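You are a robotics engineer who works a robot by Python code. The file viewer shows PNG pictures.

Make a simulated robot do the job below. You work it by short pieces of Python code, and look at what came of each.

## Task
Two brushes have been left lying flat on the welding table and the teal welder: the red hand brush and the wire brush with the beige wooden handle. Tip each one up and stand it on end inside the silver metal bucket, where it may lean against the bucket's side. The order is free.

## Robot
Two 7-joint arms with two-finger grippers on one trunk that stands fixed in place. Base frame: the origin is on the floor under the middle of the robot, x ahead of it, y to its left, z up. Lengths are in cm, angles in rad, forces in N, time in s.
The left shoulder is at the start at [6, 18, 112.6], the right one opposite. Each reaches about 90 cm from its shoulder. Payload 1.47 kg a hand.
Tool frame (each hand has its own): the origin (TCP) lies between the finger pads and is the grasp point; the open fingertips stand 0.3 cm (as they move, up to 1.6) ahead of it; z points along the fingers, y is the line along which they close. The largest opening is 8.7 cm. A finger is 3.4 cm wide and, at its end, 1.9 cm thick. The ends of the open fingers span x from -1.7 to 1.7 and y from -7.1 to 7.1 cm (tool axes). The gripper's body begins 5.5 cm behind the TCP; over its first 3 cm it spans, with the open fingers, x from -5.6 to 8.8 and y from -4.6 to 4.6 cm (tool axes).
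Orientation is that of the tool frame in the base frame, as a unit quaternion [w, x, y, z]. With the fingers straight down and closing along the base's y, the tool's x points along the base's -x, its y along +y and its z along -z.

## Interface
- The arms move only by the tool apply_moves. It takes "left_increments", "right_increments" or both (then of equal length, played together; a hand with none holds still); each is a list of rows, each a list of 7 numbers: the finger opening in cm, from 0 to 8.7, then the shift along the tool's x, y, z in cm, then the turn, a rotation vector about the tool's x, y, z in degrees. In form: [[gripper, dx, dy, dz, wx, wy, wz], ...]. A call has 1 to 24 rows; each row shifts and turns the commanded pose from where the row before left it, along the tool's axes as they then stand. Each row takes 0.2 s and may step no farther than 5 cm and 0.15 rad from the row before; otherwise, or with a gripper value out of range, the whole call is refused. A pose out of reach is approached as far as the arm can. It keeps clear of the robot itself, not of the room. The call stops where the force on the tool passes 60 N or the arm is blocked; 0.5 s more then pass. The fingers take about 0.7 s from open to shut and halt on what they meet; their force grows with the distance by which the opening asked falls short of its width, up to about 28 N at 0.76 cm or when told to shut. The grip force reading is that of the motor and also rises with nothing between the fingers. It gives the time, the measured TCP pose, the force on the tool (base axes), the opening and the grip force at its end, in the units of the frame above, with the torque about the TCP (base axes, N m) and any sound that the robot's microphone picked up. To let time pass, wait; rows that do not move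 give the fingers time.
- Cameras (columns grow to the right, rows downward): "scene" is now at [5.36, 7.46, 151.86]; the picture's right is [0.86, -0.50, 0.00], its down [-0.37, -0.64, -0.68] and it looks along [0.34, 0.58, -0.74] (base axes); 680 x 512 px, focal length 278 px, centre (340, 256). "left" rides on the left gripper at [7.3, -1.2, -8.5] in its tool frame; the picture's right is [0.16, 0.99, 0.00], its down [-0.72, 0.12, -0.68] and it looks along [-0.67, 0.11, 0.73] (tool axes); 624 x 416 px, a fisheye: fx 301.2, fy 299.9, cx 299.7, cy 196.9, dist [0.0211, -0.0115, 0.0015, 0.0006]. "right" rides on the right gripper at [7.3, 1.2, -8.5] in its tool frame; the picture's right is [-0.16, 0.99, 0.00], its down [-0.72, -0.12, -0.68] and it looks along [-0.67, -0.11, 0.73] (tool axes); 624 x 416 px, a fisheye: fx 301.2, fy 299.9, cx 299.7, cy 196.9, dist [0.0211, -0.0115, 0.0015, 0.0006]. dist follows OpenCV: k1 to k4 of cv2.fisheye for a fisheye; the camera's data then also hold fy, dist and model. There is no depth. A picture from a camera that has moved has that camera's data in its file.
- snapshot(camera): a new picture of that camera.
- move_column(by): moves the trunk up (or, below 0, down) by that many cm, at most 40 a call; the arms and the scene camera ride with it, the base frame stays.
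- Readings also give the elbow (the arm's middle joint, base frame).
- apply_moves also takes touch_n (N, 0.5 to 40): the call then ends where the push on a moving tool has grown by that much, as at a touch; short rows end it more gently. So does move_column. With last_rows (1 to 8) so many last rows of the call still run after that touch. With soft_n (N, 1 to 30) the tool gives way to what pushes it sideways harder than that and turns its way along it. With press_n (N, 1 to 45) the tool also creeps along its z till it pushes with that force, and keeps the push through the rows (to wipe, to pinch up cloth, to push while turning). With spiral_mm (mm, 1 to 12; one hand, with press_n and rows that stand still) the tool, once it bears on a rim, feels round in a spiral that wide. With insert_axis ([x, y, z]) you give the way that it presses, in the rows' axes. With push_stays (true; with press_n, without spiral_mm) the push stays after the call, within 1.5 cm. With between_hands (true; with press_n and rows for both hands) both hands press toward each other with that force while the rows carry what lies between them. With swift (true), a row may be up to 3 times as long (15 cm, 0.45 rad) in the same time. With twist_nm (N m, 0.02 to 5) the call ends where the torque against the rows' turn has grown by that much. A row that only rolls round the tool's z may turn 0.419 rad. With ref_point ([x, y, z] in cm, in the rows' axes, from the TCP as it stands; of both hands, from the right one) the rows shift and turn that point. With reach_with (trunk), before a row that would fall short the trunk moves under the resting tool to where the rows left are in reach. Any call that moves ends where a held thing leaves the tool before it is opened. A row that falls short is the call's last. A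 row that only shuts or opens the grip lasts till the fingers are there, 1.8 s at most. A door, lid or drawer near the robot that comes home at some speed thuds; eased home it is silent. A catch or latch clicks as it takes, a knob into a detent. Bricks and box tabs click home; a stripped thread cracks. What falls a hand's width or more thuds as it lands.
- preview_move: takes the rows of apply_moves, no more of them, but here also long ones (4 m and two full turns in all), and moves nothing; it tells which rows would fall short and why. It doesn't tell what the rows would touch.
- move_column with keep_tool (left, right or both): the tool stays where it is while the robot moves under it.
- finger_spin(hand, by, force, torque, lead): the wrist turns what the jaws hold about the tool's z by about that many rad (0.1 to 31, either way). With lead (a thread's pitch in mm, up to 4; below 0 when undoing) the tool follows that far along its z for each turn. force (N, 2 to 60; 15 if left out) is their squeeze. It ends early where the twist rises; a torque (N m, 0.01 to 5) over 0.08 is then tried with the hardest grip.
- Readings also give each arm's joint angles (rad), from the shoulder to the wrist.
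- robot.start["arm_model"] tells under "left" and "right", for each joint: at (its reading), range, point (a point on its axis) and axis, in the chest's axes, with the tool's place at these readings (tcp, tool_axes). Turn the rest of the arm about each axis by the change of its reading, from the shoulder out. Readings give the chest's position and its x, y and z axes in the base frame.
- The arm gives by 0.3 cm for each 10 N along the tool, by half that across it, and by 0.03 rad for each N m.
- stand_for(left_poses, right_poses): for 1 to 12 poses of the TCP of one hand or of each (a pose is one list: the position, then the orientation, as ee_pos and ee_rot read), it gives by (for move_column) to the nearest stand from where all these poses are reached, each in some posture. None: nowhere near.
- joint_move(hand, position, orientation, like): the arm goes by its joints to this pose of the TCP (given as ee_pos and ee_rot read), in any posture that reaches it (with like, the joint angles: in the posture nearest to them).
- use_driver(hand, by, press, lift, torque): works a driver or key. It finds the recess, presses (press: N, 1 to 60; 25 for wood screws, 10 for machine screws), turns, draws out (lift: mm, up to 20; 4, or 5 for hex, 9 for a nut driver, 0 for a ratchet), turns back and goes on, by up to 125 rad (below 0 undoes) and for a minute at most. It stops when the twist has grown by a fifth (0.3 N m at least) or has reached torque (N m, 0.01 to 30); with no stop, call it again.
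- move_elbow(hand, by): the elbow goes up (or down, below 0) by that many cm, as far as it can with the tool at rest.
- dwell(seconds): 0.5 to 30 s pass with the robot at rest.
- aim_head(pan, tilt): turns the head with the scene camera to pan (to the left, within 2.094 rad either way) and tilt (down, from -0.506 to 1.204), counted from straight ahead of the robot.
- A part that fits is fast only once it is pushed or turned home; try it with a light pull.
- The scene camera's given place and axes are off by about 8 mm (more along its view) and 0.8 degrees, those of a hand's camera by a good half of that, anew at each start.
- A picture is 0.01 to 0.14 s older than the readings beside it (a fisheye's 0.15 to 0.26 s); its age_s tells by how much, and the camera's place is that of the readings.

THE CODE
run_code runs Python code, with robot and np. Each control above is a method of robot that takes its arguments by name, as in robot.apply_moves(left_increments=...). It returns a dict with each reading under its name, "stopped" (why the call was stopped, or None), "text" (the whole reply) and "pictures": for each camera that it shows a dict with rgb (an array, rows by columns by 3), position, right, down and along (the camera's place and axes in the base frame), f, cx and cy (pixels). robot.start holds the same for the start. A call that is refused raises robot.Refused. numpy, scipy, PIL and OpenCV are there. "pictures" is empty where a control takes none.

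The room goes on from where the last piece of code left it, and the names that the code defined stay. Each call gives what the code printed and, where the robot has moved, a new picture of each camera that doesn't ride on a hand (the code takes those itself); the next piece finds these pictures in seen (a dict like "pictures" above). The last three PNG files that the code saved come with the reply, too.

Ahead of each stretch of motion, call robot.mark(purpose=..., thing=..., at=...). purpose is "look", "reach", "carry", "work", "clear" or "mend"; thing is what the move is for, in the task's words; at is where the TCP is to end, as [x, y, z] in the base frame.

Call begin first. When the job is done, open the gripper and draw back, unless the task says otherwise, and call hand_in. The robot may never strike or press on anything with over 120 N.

Request:
begin()

```text
The code runs in /workdir/runs/start0.
clock: 0.0
left_ee_pos: [41.37, 49.29, 124.54]
left_ee_rot: [0.0, 0.0, 1.0, 0.0]
left_wrist_force: [-0.1, -0.1, -0.2]
left_ft_torque: [-0.03, -0.05, 0.0]
left_gripper_width: 8.67
left_grip_force: 0.0
left_joint angles: [0.48, 0.075, -0.007, 1.487, -0.311, 1.417, -0.464]
left_elbow: [11.76, 33.21, 145.4]
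right_ee_pos: [46.12, 5.06, 131.01]
right_ee_rot: [0.0, 0.0, 1.0, 0.0]
right_wrist_force: [0.0, 0.1, -0.4]
right_ft_torque: [-0.04, -0.05, -0.01]
right_gripper_width: 8.71
right_grip_force: 0.1
right_joint angles: [-0.717, 0.454, -0.012, 1.333, -0.258, 1.587, 0.731]
right_elbow: [20.79, -16.9, 146.29]
trunk travel left (down, up): [-12.5, 10.5]
chest position: [3.05, -0.06, 112.59]
chest axes: [[1.0, 0.0, 0.0], [0.0, 1.0, 0.0], [0.0, 0.0, 1.0]]
head pan, tilt: [1.042, 0.827]
at 0 s; pictures: scene
```

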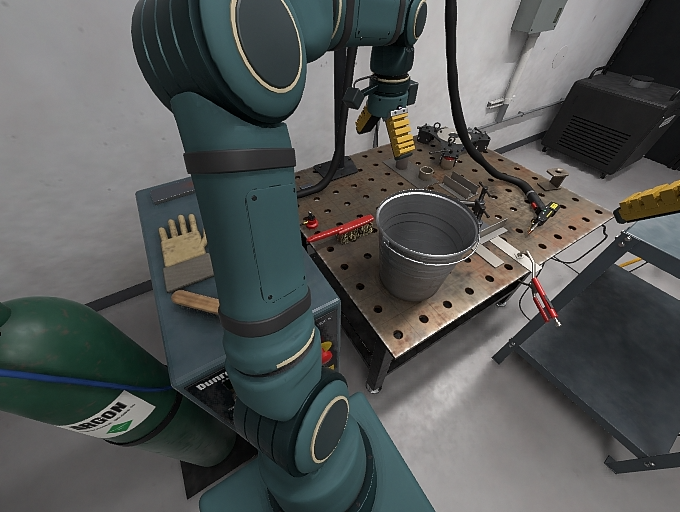

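```python
import numpy as np, cv2
from PIL import Image
print(robot.start.keys())
print(robot.start['arm_model'])
for k,v in robot.start['pictures'].items():
    print(k,{a:b for a,b in v.items() if a!='rgb'})
S0=robot.start['pictures']['scene']
Image.fromarray(S0['rgb']).resize((1360*1,1024),Image.LANCZOS).save('s0.png')
L0=robot.snapshot(camera='left'); R0=robot.snapshot(camera='right')
print(L0['text'])
for r,n in ((L0,'left'),(R0,'right')):
    p=r['pictures'][n]
    print({a:b for a,b in p.items() if a!='rgb'})
    Image.fromarray(p['rgb']).resize((1248,832),Image.LANCZOS).save(n+'0.png')
```

```text
dict_keys(['stopped', 'text', 'clock', 'left_ee_pos', 'left_ee_rot', 'left_wrist_force', 'left_ft_torque', 'left_gripper_width', 'left_grip_force', 'left_joint angles', 'left_elbow', 'right_ee_pos', 'right_ee_rot', 'right_wrist_force', 'right_ft_torque', 'right_gripper_width', 'right_grip_force', 'right_joint angles', 'right_elbow', 'trunk travel left (down, up)', 'chest position', 'chest axes', 'head pan, tilt', 'pictures', 'arm_model'])
{'left': {'at': [0.48066, 0.07487, -0.00716, 1.48702, -0.31102, 1.41791, -0.46496], 'range': [[-2.25147, 2.25147], [-1.46608, 2.05949], [-2.56563, 2.56563], [0.03491, 2.56563], [-2.86234, 2.86234], [-2.00713, 2.00713], [-3.00197, 3.00197]], 'point': [[3.0, 12.29, -15.56], [3.0, 17.97, 0.0], [3.72, 22.06, 10.1], [8.72, 33.15, 32.8], [18.19, 39.19, 34.69], [38.37, 49.31, 31.21], [38.37, 49.31, 24.21]], 'axis': [[0.0, 0.3429, 0.9394], [-0.4624, 0.8329, -0.304], [-0.0663, -0.3744, -0.9249], [-0.4686, 0.83, -0.3024], [-0.8834, -0.4432, 0.1524], [-0.4485, 0.8938, 0.0001], [0.0, -0.0001, 1.0]], 'slides': [False, False, False, False, False, False, False], 'tcp': [38.37, 49.31, 11.97], 'tool_axes': [[-1.0, -0.0001, 0.0], [-0.0001, 1.0, 0.0001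], [0.0, 0.0001, -1.0]]}, 'right': {'at': [-0.71716, 0.45448, -0.01222, 1.33326, -0.25866, 1.58563, 0.73199], 'range': [[-2.25147, 2.25147], [-1.46608, 2.05949], [-2.56563, 2.56563], [0.03491, 2.56563], [-2.86234, 2.86234], [-2.00713, 2.00713], [-3.00197, 3.00197]], 'point': [[3.0, -12.29, -15.56], [3.0, -17.97, 0.0], [6.61, -18.37, 10.3], [17.62, -16.71, 33.53], [26.21, -10.27, 37.31], [43.21, 5.0, 37.65], [43.21, 5.0, 30.65]], 'axis': [[0.0, 0.3429, -0.9394], [-0.6572, 0.708, 0.2584], [0.3309, -0.0371, 0.943], [-0.6489, 0.7166, 0.2559], [0.7438, 0.6683, 0.0149], [-0.6683, 0.7439, 0.0001], [0.0, 0.0001, -1.0]], 'slides': [False, False, False, False, False, False, False], 'tcp': [43.21, 5.0, 18.41], 'tool_axes': [[-1.0, 0.0001, 0.0], [0.0001, 1.0, 0.0001], [0.0, 0.0001, -1.0]]}}
scene {'position': array([  5.36,   7.46, 151.86]), 'right': array([ 0.8637, -0.5039,  0.    ]), 'down': array([-0.3709, -0.6358, -0.6769]), 'along': array([ 0.3411,  0.5847, -0.7361]), 'f': 277.9, 'cx': 340.0, 'cy': 256.0, 'age_s': 0.029}
right {'position': array([ 38.87,   6.33, 139.42]), 'right': array([ 0.1575,  0.9875, -0.0019]), 'down': array([ 0.724 , -0.1141,  0.6803]), 'along': array([ 0.6715, -0.1085, -0.7329]), 'f': 301.2, 'cx': 299.7, 'cy': 196.9, 'fy': 299.9, 'dist': array([ 0.0211, -0.0115,  0.0015,  0.0006]), 'model': 'fisheye', 'age_s': 0.186}
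left {'position': array([ 34.08,  48.1 , 132.96]), 'right': array([-1.577e-01,  9.875e-01, -1.000e-04]), 'down': array([0.7233, 0.1156, 0.6808]), 'along': array([ 0.6722,  0.1073, -0.7325]), 'f': 301.2, 'cx': 299.7, 'cy': 196.9, 'fy': 299.9, 'dist': array([ 0.0211, -0.0115,  0.0015,  0.0006]), 'model': 'fisheye', 'age_s': 0.2}
taken
{'position': array([ 34.08,  48.1 , 132.96]), 'right': array([-1.577e-01,  9.875e-01, -1.000e-04]), 'down': array([0.7233, 0.1156, 0.6808]), 'along': array([ 0.6722,  0.1073, -0.7325]), 'f': 301.2, 'cx': 299.7, 'cy': 196.9, 'fy': 299.9, 'dist': array([ 0.0211, -0.0115,  0.0015,  0.0006]), 'model': 'fisheye', 'age_s': 0.2}
{'position': array([ 38.87,   6.33, 139.42]), 'right': array([ 0.1575,  0.9875, -0.0019]), 'down': array([ 0.724 , -0.1141,  0.6803]), 'along': array([ 0.6715, -0.1085, -0.7329]), 'f': 301.2, 'cx': 299.7, 'cy': 196.9, 'fy': 299.9, 'dist': array([ 0.0211, -0.0115,  0.0015,  0.0006]), 'model': 'fisheye', 'age_s': 0.186}
at 0 s; pictures: s0.png, left0.png, right0.png
```

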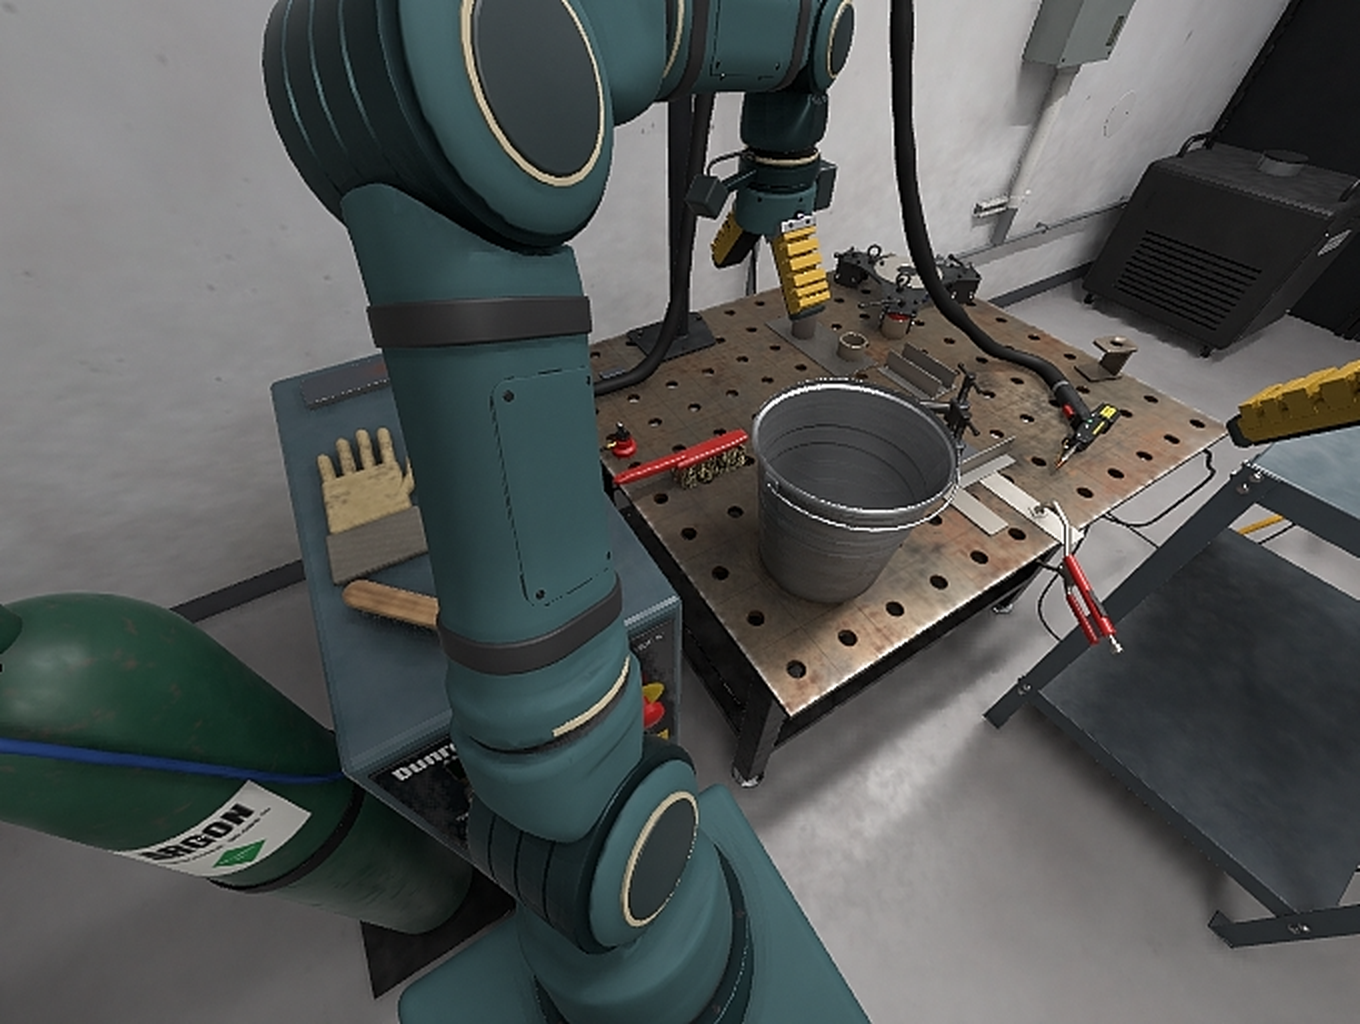

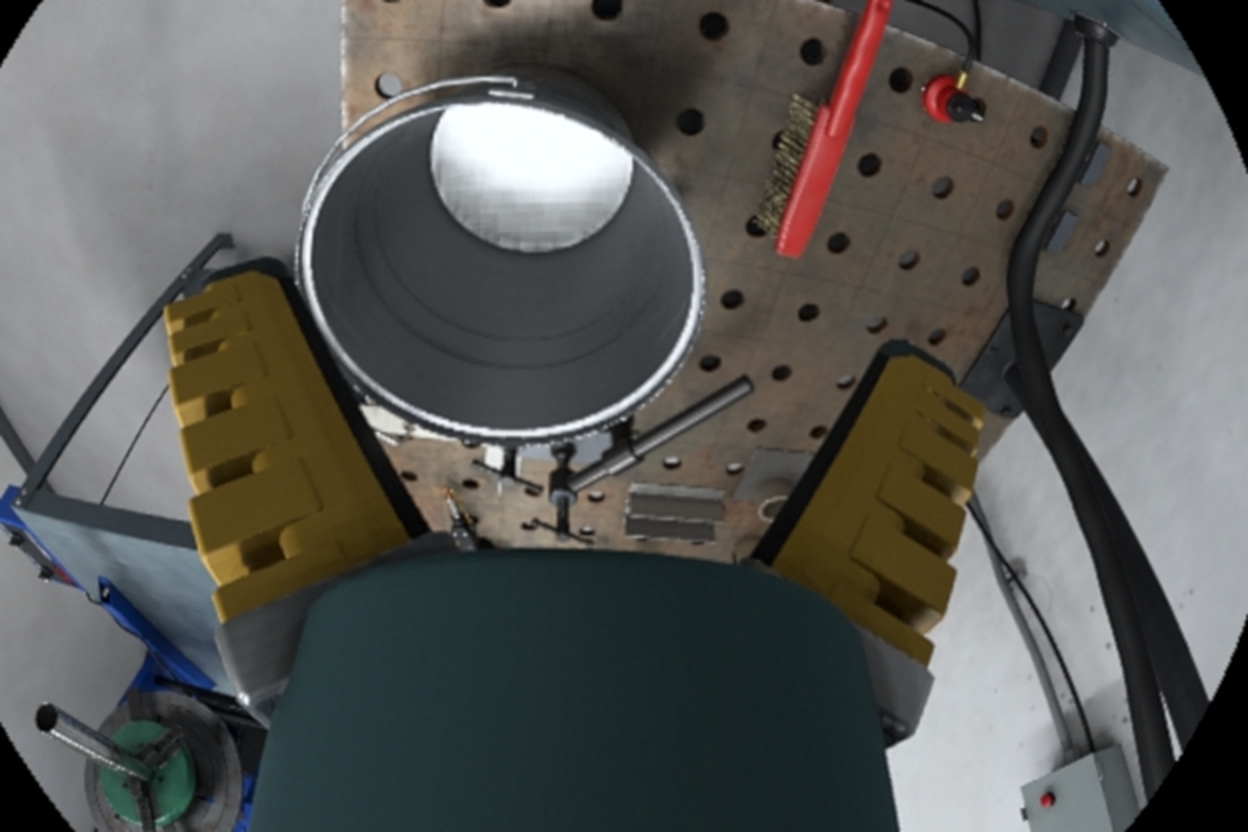

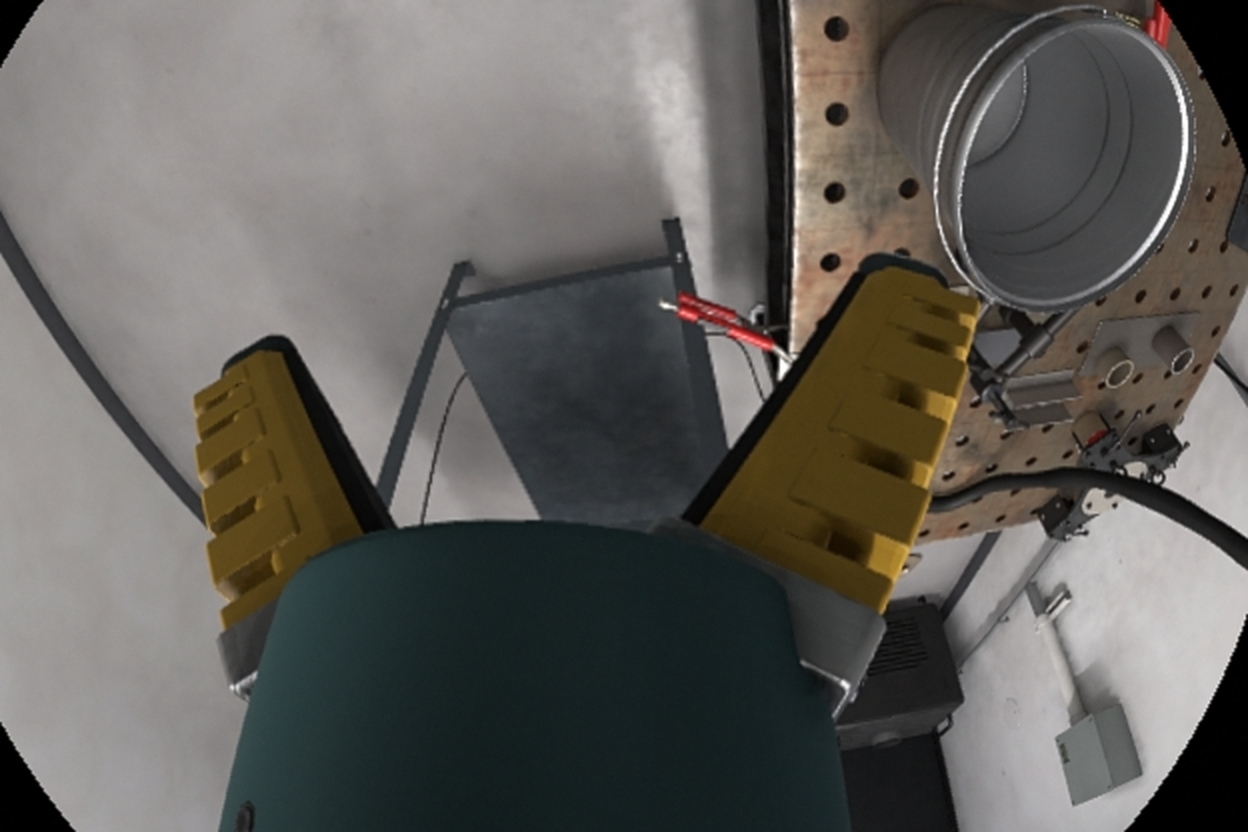

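```python
from scipy.spatial.transform import Rotation as Rot
from scipy.optimize import least_squares
def camR(p): return np.array([p['right'],p['down'],p['along']],float).T
def ray(p,u,v):
    if p.get('model')=='fisheye':
        x=(u-p['cx'])/p['f']; y=(v-p['cy'])/p['fy']; td=np.hypot(x,y); t=td; k=p['dist']
        for _ in range(20):
            t=td/(1+k[0]*t**2+k[1]*t**4+k[2]*t**6+k[3]*t**8)
        d=np.array([x/td*np.sin(t),y/td*np.sin(t),np.cos(t)]) if td>1e-9 else np.array([0,0,1.])
    else:
        d=np.array([(u-p['cx'])/p['f'],(v-p['cy'])/p['f'],1.])
    d=camR(p)@d
    return d/np.linalg.norm(d)
def proj(p,X):
    X=np.atleast_2d(np.array(X,float))
    c=(X-p['position'])@camR(p)
    if p.get('model')=='fisheye':
        r=np.hypot(c[:,0],c[:,1]); t=np.arctan2(r,c[:,2]); k=p['dist']
        td=t*(1+k[0]*t**2+k[1]*t**4+k[2]*t**6+k[3]*t**8)
        return np.c_[p['cx']+p['f']*td*c[:,0]/r,p['cy']+p['fy']*td*c[:,1]/r]
    return np.c_[p['cx']+p['f']*c[:,0]/c[:,2],p['cy']+p['f']*c[:,1]/c[:,2]]
def onz(p,u,v,z):
    d=ray(p,u,v); return p['position']+d*(z-p['position'][2])/d[2]
def tri(*obs):
    A=np.zeros((3,3));b=np.zeros(3)
    for p,u,v in obs:
        d=ray(p,u,v);M=np.eye(3)-np.outer(d,d);A+=M;b+=M@p['position']
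    X=np.linalg.solve(A,b)
    err=[np.linalg.norm(np.cross(X-p['position'],ray(p,u,v))) for p,u,v in obs]
    return X.round(2),np.round(err,2)
def crop(p,x0,y0,x1,y1,s,name,pts=None,grid=True):
    im=cv2.resize(np.ascontiguousarray(p['rgb'][y0:y1,x0:x1]),None,fx=s,fy=s,interpolation=cv2.INTER_CUBIC)
    if grid:
        st=10 if s>=6 else 20
        for x in range((x0+st-1)//st*st,x1,st):
            X=int((x-x0+.5)*s); cv2.line(im,(X,0),(X,8),(0,255,0),1); cv2.putText(im,str(x),(X-12,20),0,0.4,(0,255,0),1)
        for y in range((y0+st-1)//st*st,y1,st):
            Y=int((y-y0+.5)*s); cv2.line(im,(0,Y),(8,Y),(0,255,0),1); cv2.putText(im,str(y),(10,Y+4),0,0.4,(0,255,0),1)
    if pts is not None:
        for q in pts: cv2.circle(im,(int((q[0]-x0+.5)*s),int((q[1]-y0+.5)*s)),2,(0,255,255),-1)
    Image.fromarray(im).save(name)
pL0=L0['pictures']['left'];pR0=R0['pictures']['right']
crop(S0,290,160,510,370,6,'a.png')
crop(pL0,290,0,520,200,6,'b.png')
crop(S0,130,170,350,400,5,'c.png')
```

```text
at 0 s; pictures: a.png, b.png, c.png
```

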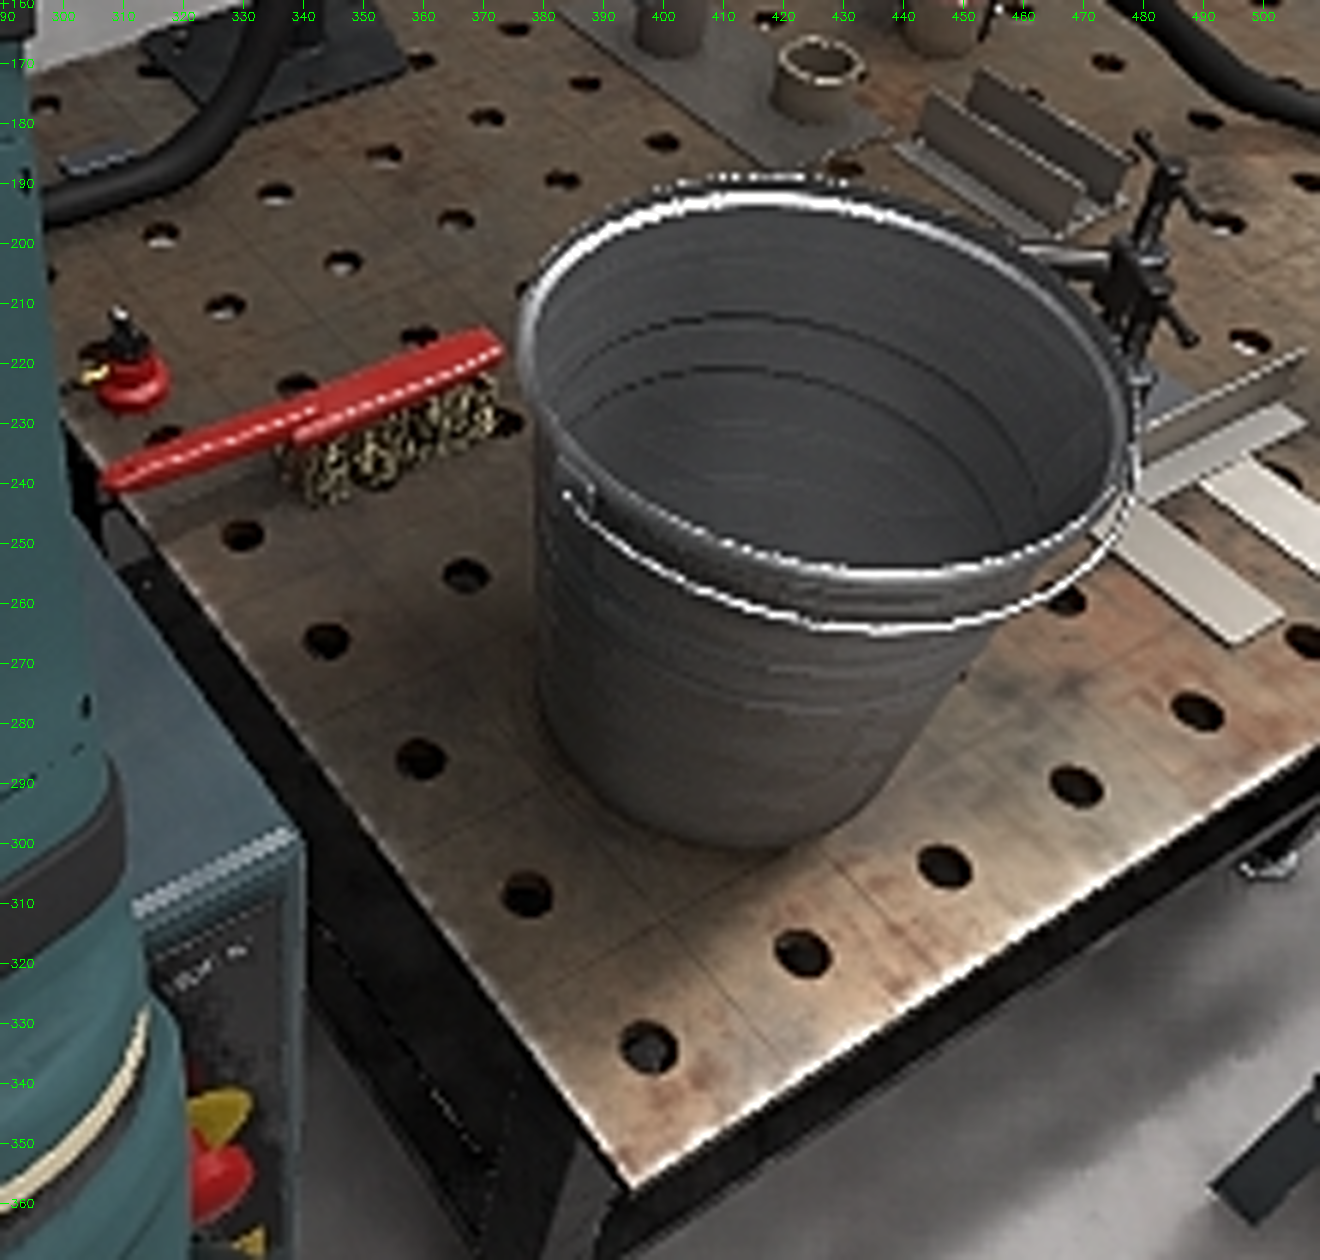

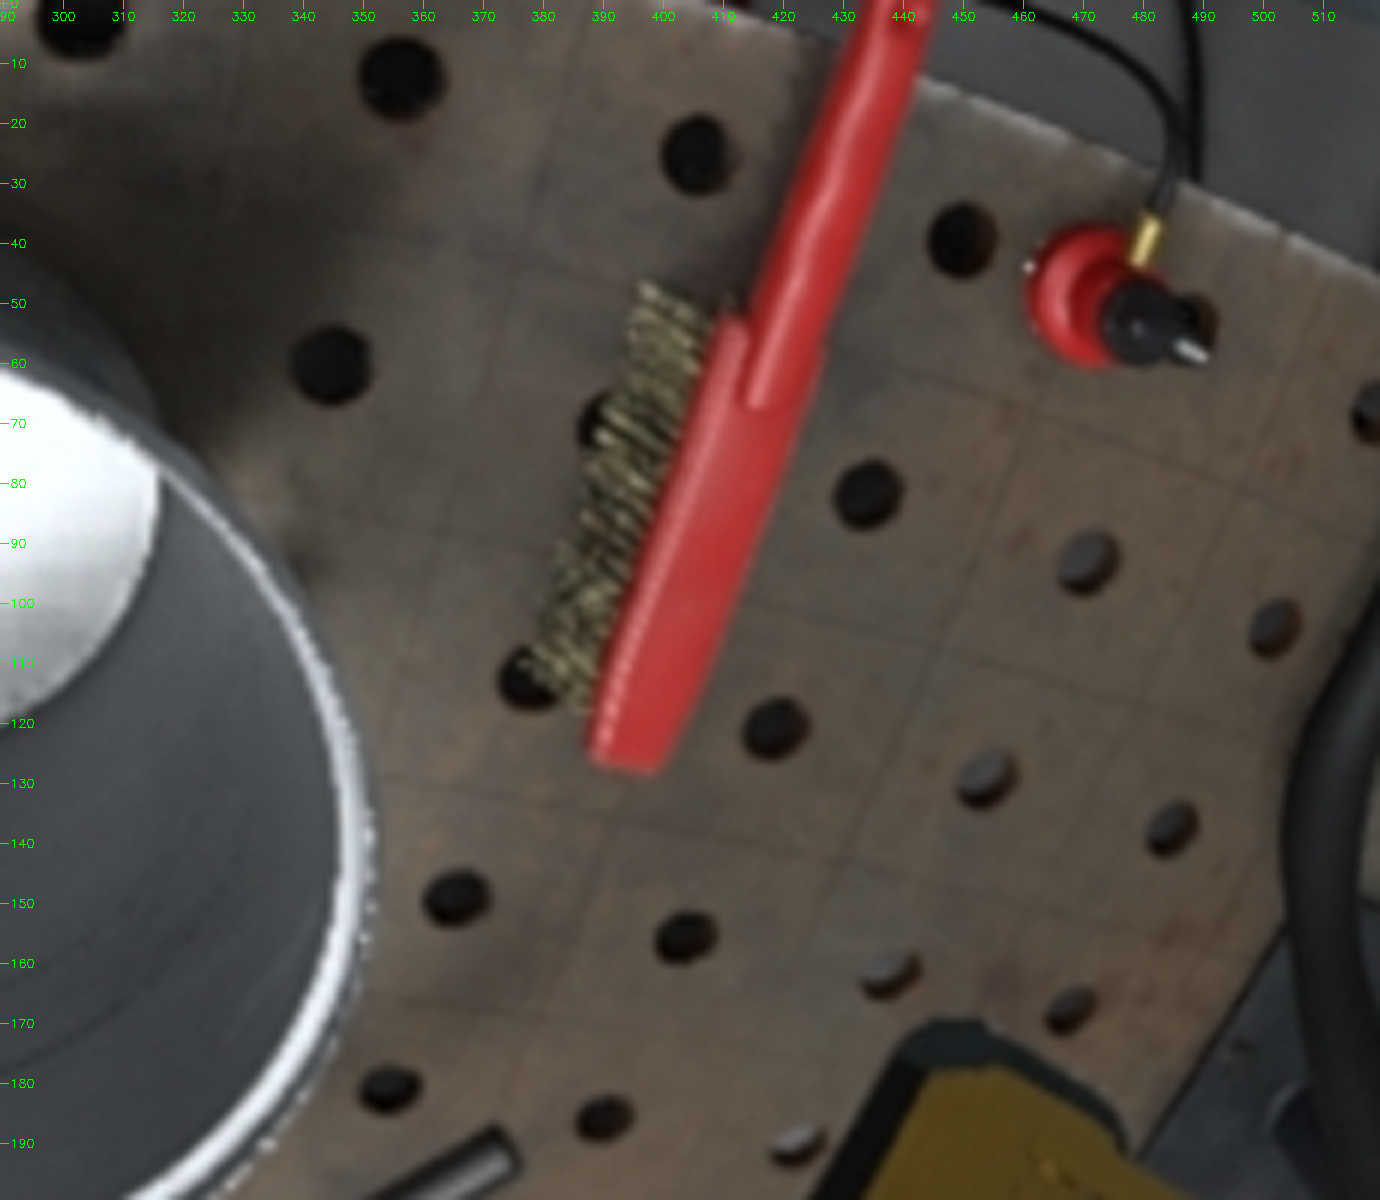

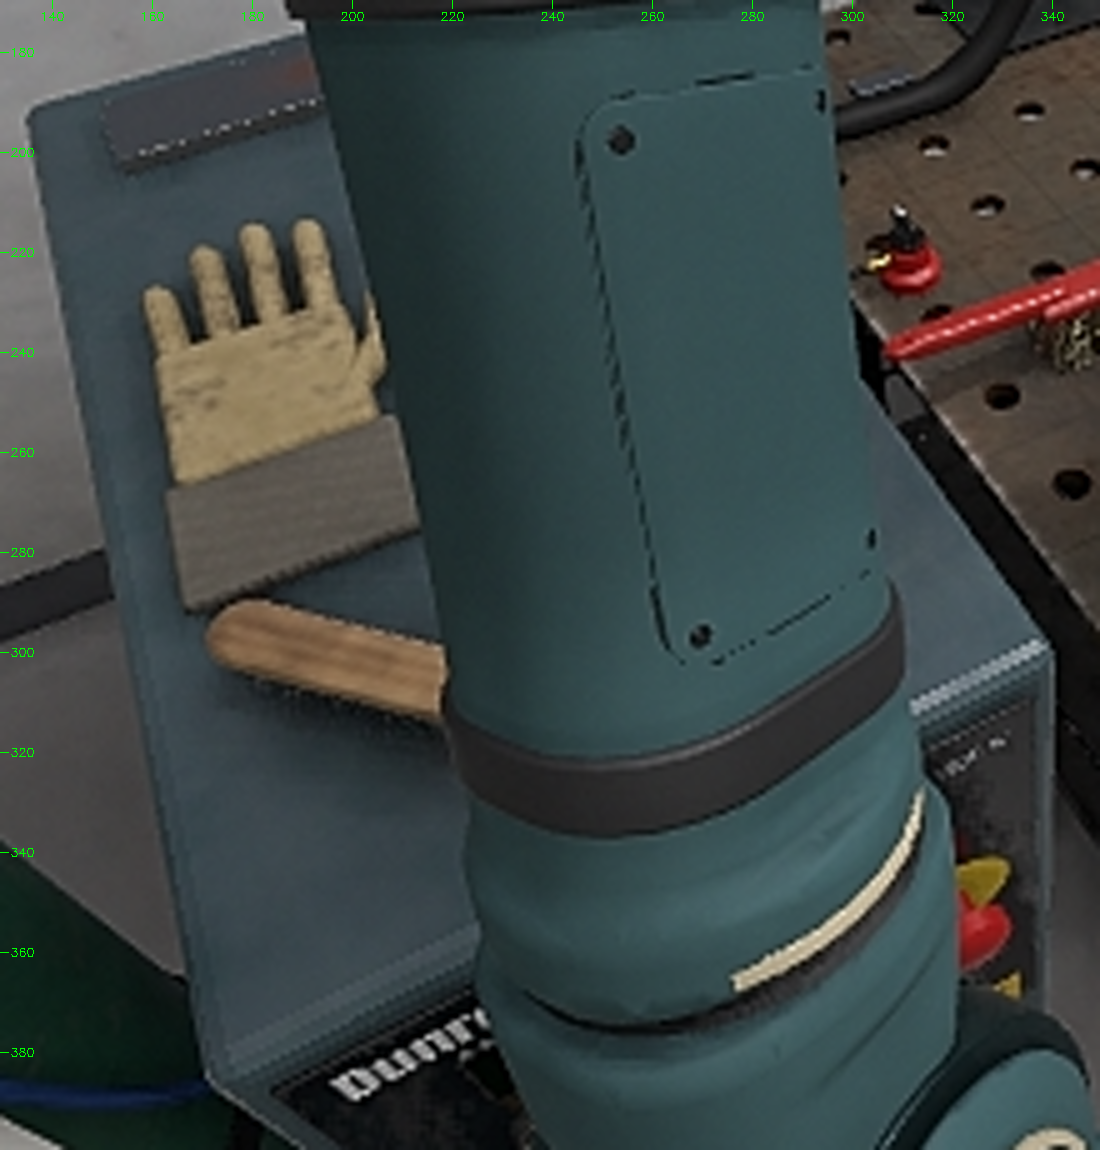

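```python
pairs=[((330,248.5),(405.5,25.5)),((344,266),(356.5,12.5)),((367,255.5),(344.5,60.5)),((339,223.5),(434,82)),((359.5,215.5),(418.5,121)),((346.7,203),(453.7,129.3)),((327,210.5),(470.7,93.3)),((316,198.3),(502,104.3)),((335.3,191.5),(484.7,137.5)),((365.5,196),(437.7,162))]
for a,b in pairs: print(tri((S0,*a),(pL0,*b)))
print('brush tip corners',tri((S0,373,217.5),(pL0,388.5,126.5)),tri((S0,370,214.3),(pL0,398.5,128)))
print('block start',tri((S0,338.5,232),(pL0,411,52.5)))
print('ground clamp top',tri((S0,309,211.7),(pL0,490,58.7)))
crop(pL0,135,20,365,240,5,'a.png')
crop(pR0,390,0,624,200,5,'b.png')
```

```text
(array([38.37, 68.32, 80.28]), array([1.45, 1.45]))
(array([38.5 , 59.22, 79.97]), array([1.19, 1.19]))
(array([47.34, 58.75, 81.09]), array([1.05, 1.05]))
(array([46.6 , 75.97, 82.85]), array([1.49, 1.49]))
(array([54.45, 74.59, 84.76]), array([1.19, 1.19]))
(array([53.84, 82.39, 85.63]), array([1.49, 1.49]))
(array([46.61, 85.08, 82.56]), array([1.71, 1.71]))
(array([46.7 , 94.56, 82.15]), array([1.95, 1.95]))
(array([53.69, 90.73, 85.82]), array([1.72, 1.72]))
(array([60.63, 80.29, 88.06]), array([1.11, 1.11]))
brush tip corners (array([54.85, 67.19, 89.03]), array([1.02, 1.02])) (array([54.7 , 68.94, 89.25]), array([0.97, 0.97]))
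block start (array([41.67, 67.92, 87.15]), array([1.41, 1.41]))
ground clamp top (array([38.41, 84.2 , 85.48]), array([1.68, 1.68]))
at 0 s; pictures: a.png, b.png
```

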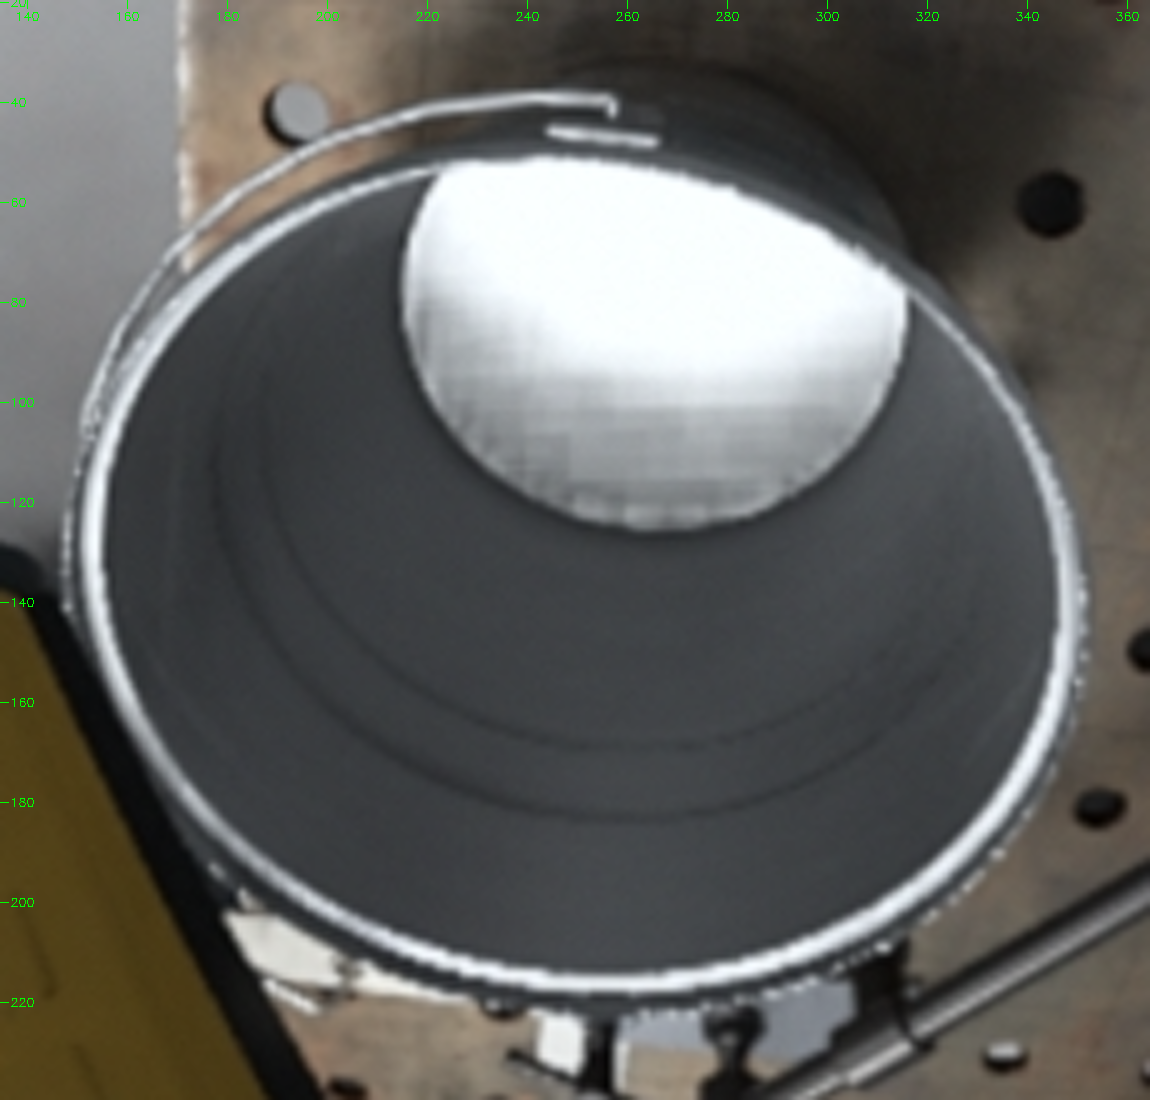

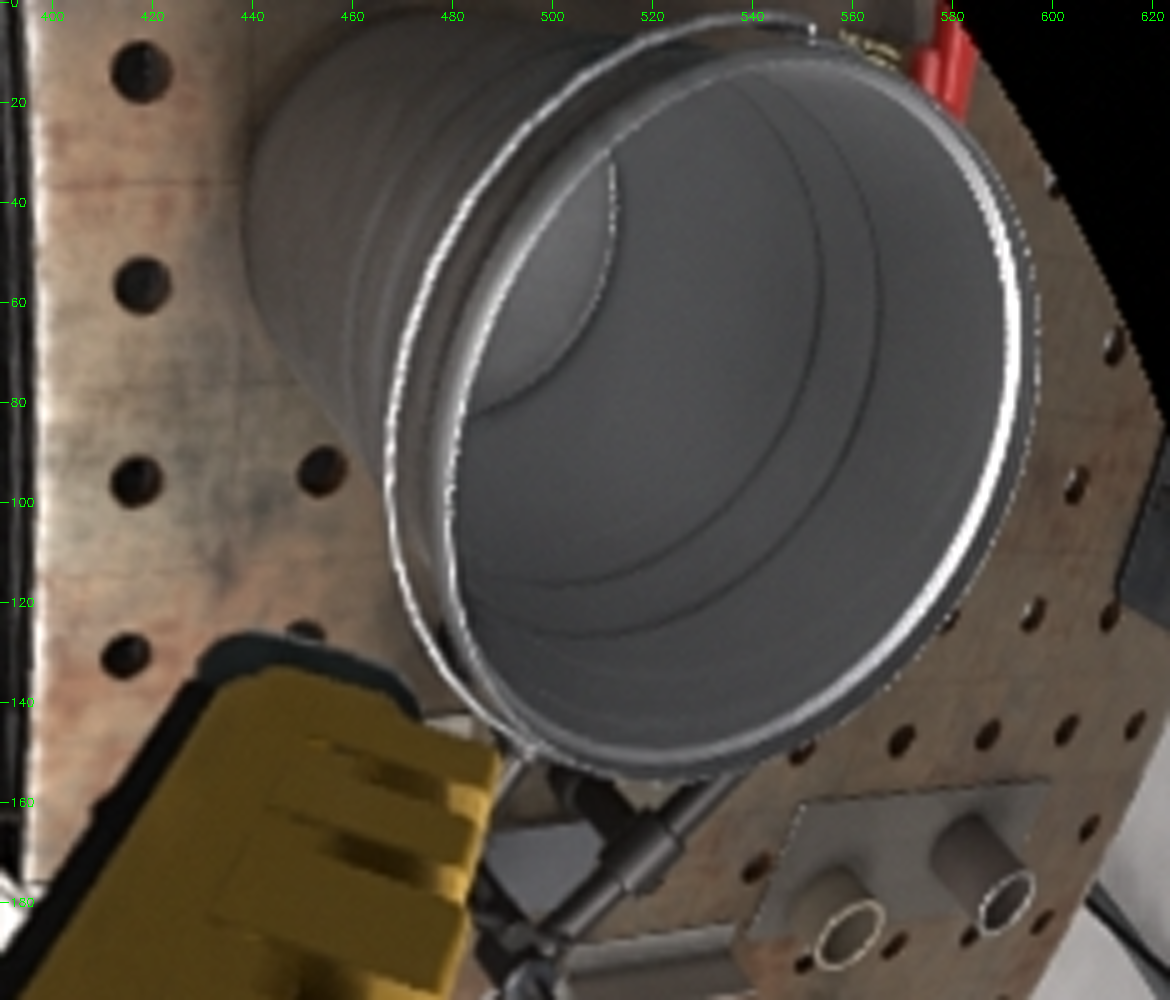

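```python
gS={(0,0):(397.5,334),(0,1):(377.5,308.5),(0,2):(359.5,286),(0,3):(344,266),(0,4):(330,248.5),(1,0):(423,318.3),(2,0):(446.7,303.7),(3,0):(469,290.3),(4,0):(489,278),(1,3):(367,255.5),(1,5):(339,223.5),(2,5):(359.5,215.3),(1,6):(327,210.5),(2,6):(346.7,203),(3,6):(365.5,196),(4,6):(383,189.3),(5,6):(400,183),(1,7):(316,198.3),(2,7):(335.3,191.5),(3,7):(353.5,184.7),(4,7):(370.5,178.7),(5,7):(387,173)}
gL={(0,4):(405.5,25.5),(0,3):(356.5,12.5),(0,5):(449.5,39.5),(1,3):(344.5,60.5),(1,5):(434,82),(1,6):(470.7,93.3),(1,7):(502,104.3),(2,5):(418.5,121),(2,6):(453.7,129.3),(2,7):(484.7,137.5),(3,4):(365.5,149),(3,5):(403.7,155.7),(3,6):(437.7,162),(3,7):(467.7,167.7),(4,4):(354.3,181),(4,5):(390,186),(4,6):(422.3,190),(1,0):(194,42)}
gR={(1,0):(417.7,14),(2,0):(418,56.5),(3,0):(416.7,95.7),(4,0):(414.5,130.5),(3,1):(454,93.7)}
for n,p,g in (('S',S0,gS),('L',pL0,gL),('R',pR0,gR)):
    for k,v in g.items(): print(n,k,onz(p,*v,80).round(1))
```

```text
S (0, 0) [37.6 30.9 80. ]
S (0, 1) [37.6 40.4 80. ]
S (0, 2) [37.5 50.1 80. ]
S (0, 3) [37.5 59.9 80. ]
S (0, 4) [37.4 69.5 80. ]
S (1, 0) [47.1 31.1 80. ]
S (2, 0) [56.7 31.2 80. ]
S (3, 0) [66.4 31.3 80. ]
S (4, 0) [75.9 31.5 80. ]
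S (1, 3) [47. 60. 80.]
S (1, 5) [47.1 79.8 80. ]
S (2, 5) [56.8 79.9 80. ]
S (1, 6) [46.9 89.3 80. ]
S (2, 6) [56.6 89.6 80. ]
S (3, 6) [66.3 89.8 80. ]
S (4, 6) [76.  90.1 80. ]
S (5, 6) [85.8 90.2 80. ]
S (1, 7) [46.8 99.2 80. ]
S (2, 7) [56.6 99.4 80. ]
S (3, 7) [66.5 99.9 80. ]
S (4, 7) [ 76.1 100.1  80. ]
S (5, 7) [ 85.8 100.2  80. ]
L (0, 4) [39.6 67.5 80. ]
L (0, 3) [39.5 58.6 80. ]
L (0, 5) [39.5 76.6 80. ]
L (1, 3) [48.6 58.5 80. ]
L (1, 5) [48.6 76.6 80. ]
L (1, 6) [48.6 85.7 80. ]
L (1, 7) [48.6 94.8 80. ]
L (2, 5) [57.7 76.6 80. ]
L (2, 6) [57.6 85.6 80. ]
L (2, 7) [57.6 94.7 80. ]
L (3, 4) [66.6 67.5 80. ]
L (3, 5) [66.7 76.6 80. ]
L (3, 6) [66.7 85.7 80. ]
L (3, 7) [66.6 94.6 80. ]
L (4, 4) [75.7 67.5 80. ]
L (4, 5) [75.8 76.6 80. ]
L (4, 6) [75.6 85.5 80. ]
L (1, 0) [48.5 31.4 80. ]
R (1, 0) [49.1 27.6 80. ]
R (2, 0) [58.2 27.7 80. ]
R (3, 0) [67.3 27.6 80. ]
R (4, 0) [76.4 27.6 80. ]
R (3, 1) [67.3 36.8 80. ]
at 0 s; pictures: none, as the robot has not moved
```

```python
def corr(p,c):
    q=dict(p); R=camR(p); q['position']=p['position']+R@np.array(c[:3]); R2=R@Rot.from_rotvec(c[3:6]).as_matrix()
    q['right'],q['down'],q['along']=R2.T; return q
def gridpt(g,k):
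    x0,y0,z,th,s=g; c,sn=np.cos(th),np.sin(th)
    return np.array([x0+s*(c*k[0]-sn*k[1]),y0+s*(sn*k[0]+c*k[1]),z])
def res(x,fix=None):
    g=x[:5]; r=[]
    for i,(p,gg,sp,sr) in enumerate(((S0,gS,np.array([.6,.6,1.0]),.011),(pL0,gL,np.array([.4,.4,.5]),.006),(pR0,gR,np.array([.4,.4,.5]),.006))):
        c=x[5+6*i:11+6*i]; q=corr(p,c)
        for k,v in gg.items(): r+=list((proj(q,gridpt(g,k))[0]-v)/0.4)
        r+=list(c[:3]/sp)+list(c[3:]/sr)
    if fix: r.append((g[4]-fix)/0.001)
    return np.array(r)
for fix in (None,10):
    sol=least_squares(res,np.r_[39,29,75,0,10,np.zeros(18)],args=(fix,))
    print(sol.cost,sol.x[:5].round(3)); print(sol.x[5:].reshape(3,6).round(3))
    print(np.sqrt(np.diag(np.linalg.inv(sol.jac.T@sol.jac)))[:5].round(2))
```

```text
11.13781941077463 [39.978 29.815 74.471 -0.    10.023]
[[ 0.655  0.651  0.803 -0.02   0.015  0.008]
 [ 0.249  0.031 -0.209 -0.001  0.001 -0.001]
 [ 0.007  0.055 -0.284 -0.001  0.001 -0.   ]]
[0.36 0.31 0.91 0.   0.14]
11.152182673134735 [39.953 29.814 74.613 -0.    10.   ]
[[ 0.67   0.624  0.877 -0.02   0.015  0.008]
 [ 0.214  0.025 -0.228 -0.001  0.    -0.001]
 [ 0.031  0.045 -0.292 -0.001  0.001  0.   ]]
[0.33 0.31 0.34 0.   0.  ]
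at 0 s; pictures: none, as the robot has not moved
```

```python
cS,cL,cR=sol.x[5:].reshape(3,6); G=sol.x[:5].copy()
S=corr(S0,cS); Lc=corr(pL0,cL); Rc=corr(pR0,cR)
print('brush tip corners',tri((S,373,217.5),(Lc,388.5,126.5)),tri((S,370,214.3),(Lc,398.5,128)))
print('block start',tri((S,338.5,232),(Lc,411,52.5)))
print('handle join',tri((S,342,227),(Lc,417,67)))
print('ground clamp top',tri((S,309,211.7),(Lc,490,58.7)))
rimS=[(377,218),(380,208),(390,199),(403,194),(420,192.3),(440,195.5),(460,204),(472,215),(477.5,230),(473,243),(460,251.5),(440,255),(420,253),(400,246),(385,236)]
rimL=[(153,128),(158,100),(178,72),(210,55),(247,50.5),(285,58),(318,79),(340,107),(348.5,140),(342,172),(320,198),(290,212),(255,216),(215,208),(180,189),(160,160)]
rimR=[(479.3,100),(483,72),(497,42),(520,21),(548,12),(572,19),(587,38),(592,65),(588,98),(574,123),(553,141),(522,151),(497,145),(483,128)]
def circ_res(x,sets):
    r=[]
    for p,pts in sets:
        for u,v in pts:
            X=onz(p,u,v,x[2]); r.append(np.hypot(*(X[:2]-x[:2]))-x[3])
    return r
s=least_squares(circ_res,[52,42,98,13],args=([(S,rimS),(Lc,rimL),(Rc,rimR)],)); print('rim',s.x,np.std(s.fun)); RIM=s.x
botL=[(215.5,75),(220,98),(232,114),(250,124),(267,126),(285,123),(303,111),(313,95),(316,80)]
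botR=[(512,32),(512.5,45),(509,60),(500,73),(486,82)]
s=least_squares(circ_res,[52,42,76,9],args=([(Lc,botL),(Rc,botR)],)); print('bottom',s.x,np.std(s.fun))
for z in (70,75,80,85,90):
    print(z,'welder corners',[onz(S,*q,z).round(1)[:2] for q in ((135.5,192),(172,385),(339,299))],'wire brush',[onz(S,*q,z+4).round(1)[:2] for q in ((171,297),(218,306))])
for z in (79,80,81,82): print('red handle end',onz(S,306.5,239.5,z).round(1))
```

```text
brush tip corners (array([60.15, 70.99, 80.05]), array([0.11, 0.11])) (array([60.15, 73.21, 80.03]), array([0., 0.]))
block start (array([43.82, 69.9 , 81.14]), array([0.06, 0.06]))
handle join (array([46.43, 72.03, 80.7 ]), array([0.11, 0.11]))
ground clamp top (array([40.12, 86.71, 80.31]), array([0.17, 0.17]))
rim [56.96316825 44.80138487 99.76410112 13.38799376] 0.22489858131258914
bottom [57.05541504 44.86097633 75.43298159 10.20177574] 0.06659219278723431
70 welder corners [array([-20.1, 154.3]), array([-20.6,  51.4]), array([33. , 51.5])] wire brush [array([-14.8,  78.1]), array([-2.6, 66.9])]
75 welder corners [array([-18.5, 145.2]), array([-18.9,  48.6]), array([31.3, 48.8])] wire brush [array([-13.4,  73.5]), array([-2.1, 63. ])]
80 welder corners [array([-16.9, 136.1]), array([-17.3,  45.9]), array([29.6, 46. ])] wire brush [array([-12.1,  68.9]), array([-1.5, 59.1])]
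85 welder corners [array([-15.3, 127. ]), array([-15.7,  43.2]), array([28. , 43.3])] wire brush [array([-10.7,  64.2]), array([-1. , 55.2])]
90 welder corners [array([-13.7, 117.9]), array([-14. ,  40.4]), array([26.3, 40.6])] wire brush [array([-9.4, 59.6]), array([-0.4, 51.3])]
red handle end [32.9 74.4 79. ]
red handle end [32.5 73.5 80. ]
red handle end [32.2 72.6 81. ]
red handle end [31.8 71.6 82. ]
at 0 s; pictures: none, as the robot has not moved
```

```python
crop(pL0,420,0,624,130,6,'a.png')
crop(pL0,365,35,445,135,12,'b.png')
crop(S0,295,200,385,260,14,'c.png')
print(onz(Lc,377.5,107,74.7),onz(Lc,396.5,47,74.7),onz(S,342,243.5,74.7),onz(S,372,231.5,74.7))
```

```text
[58.71298308 69.234555   74.7       ] [44.79024902 69.23200675 74.7       ] [45.16064852 69.6210515  74.7       ] [58.8335833  69.16278319 74.7       ]
at 0 s; pictures: a.png, b.png, c.png
```

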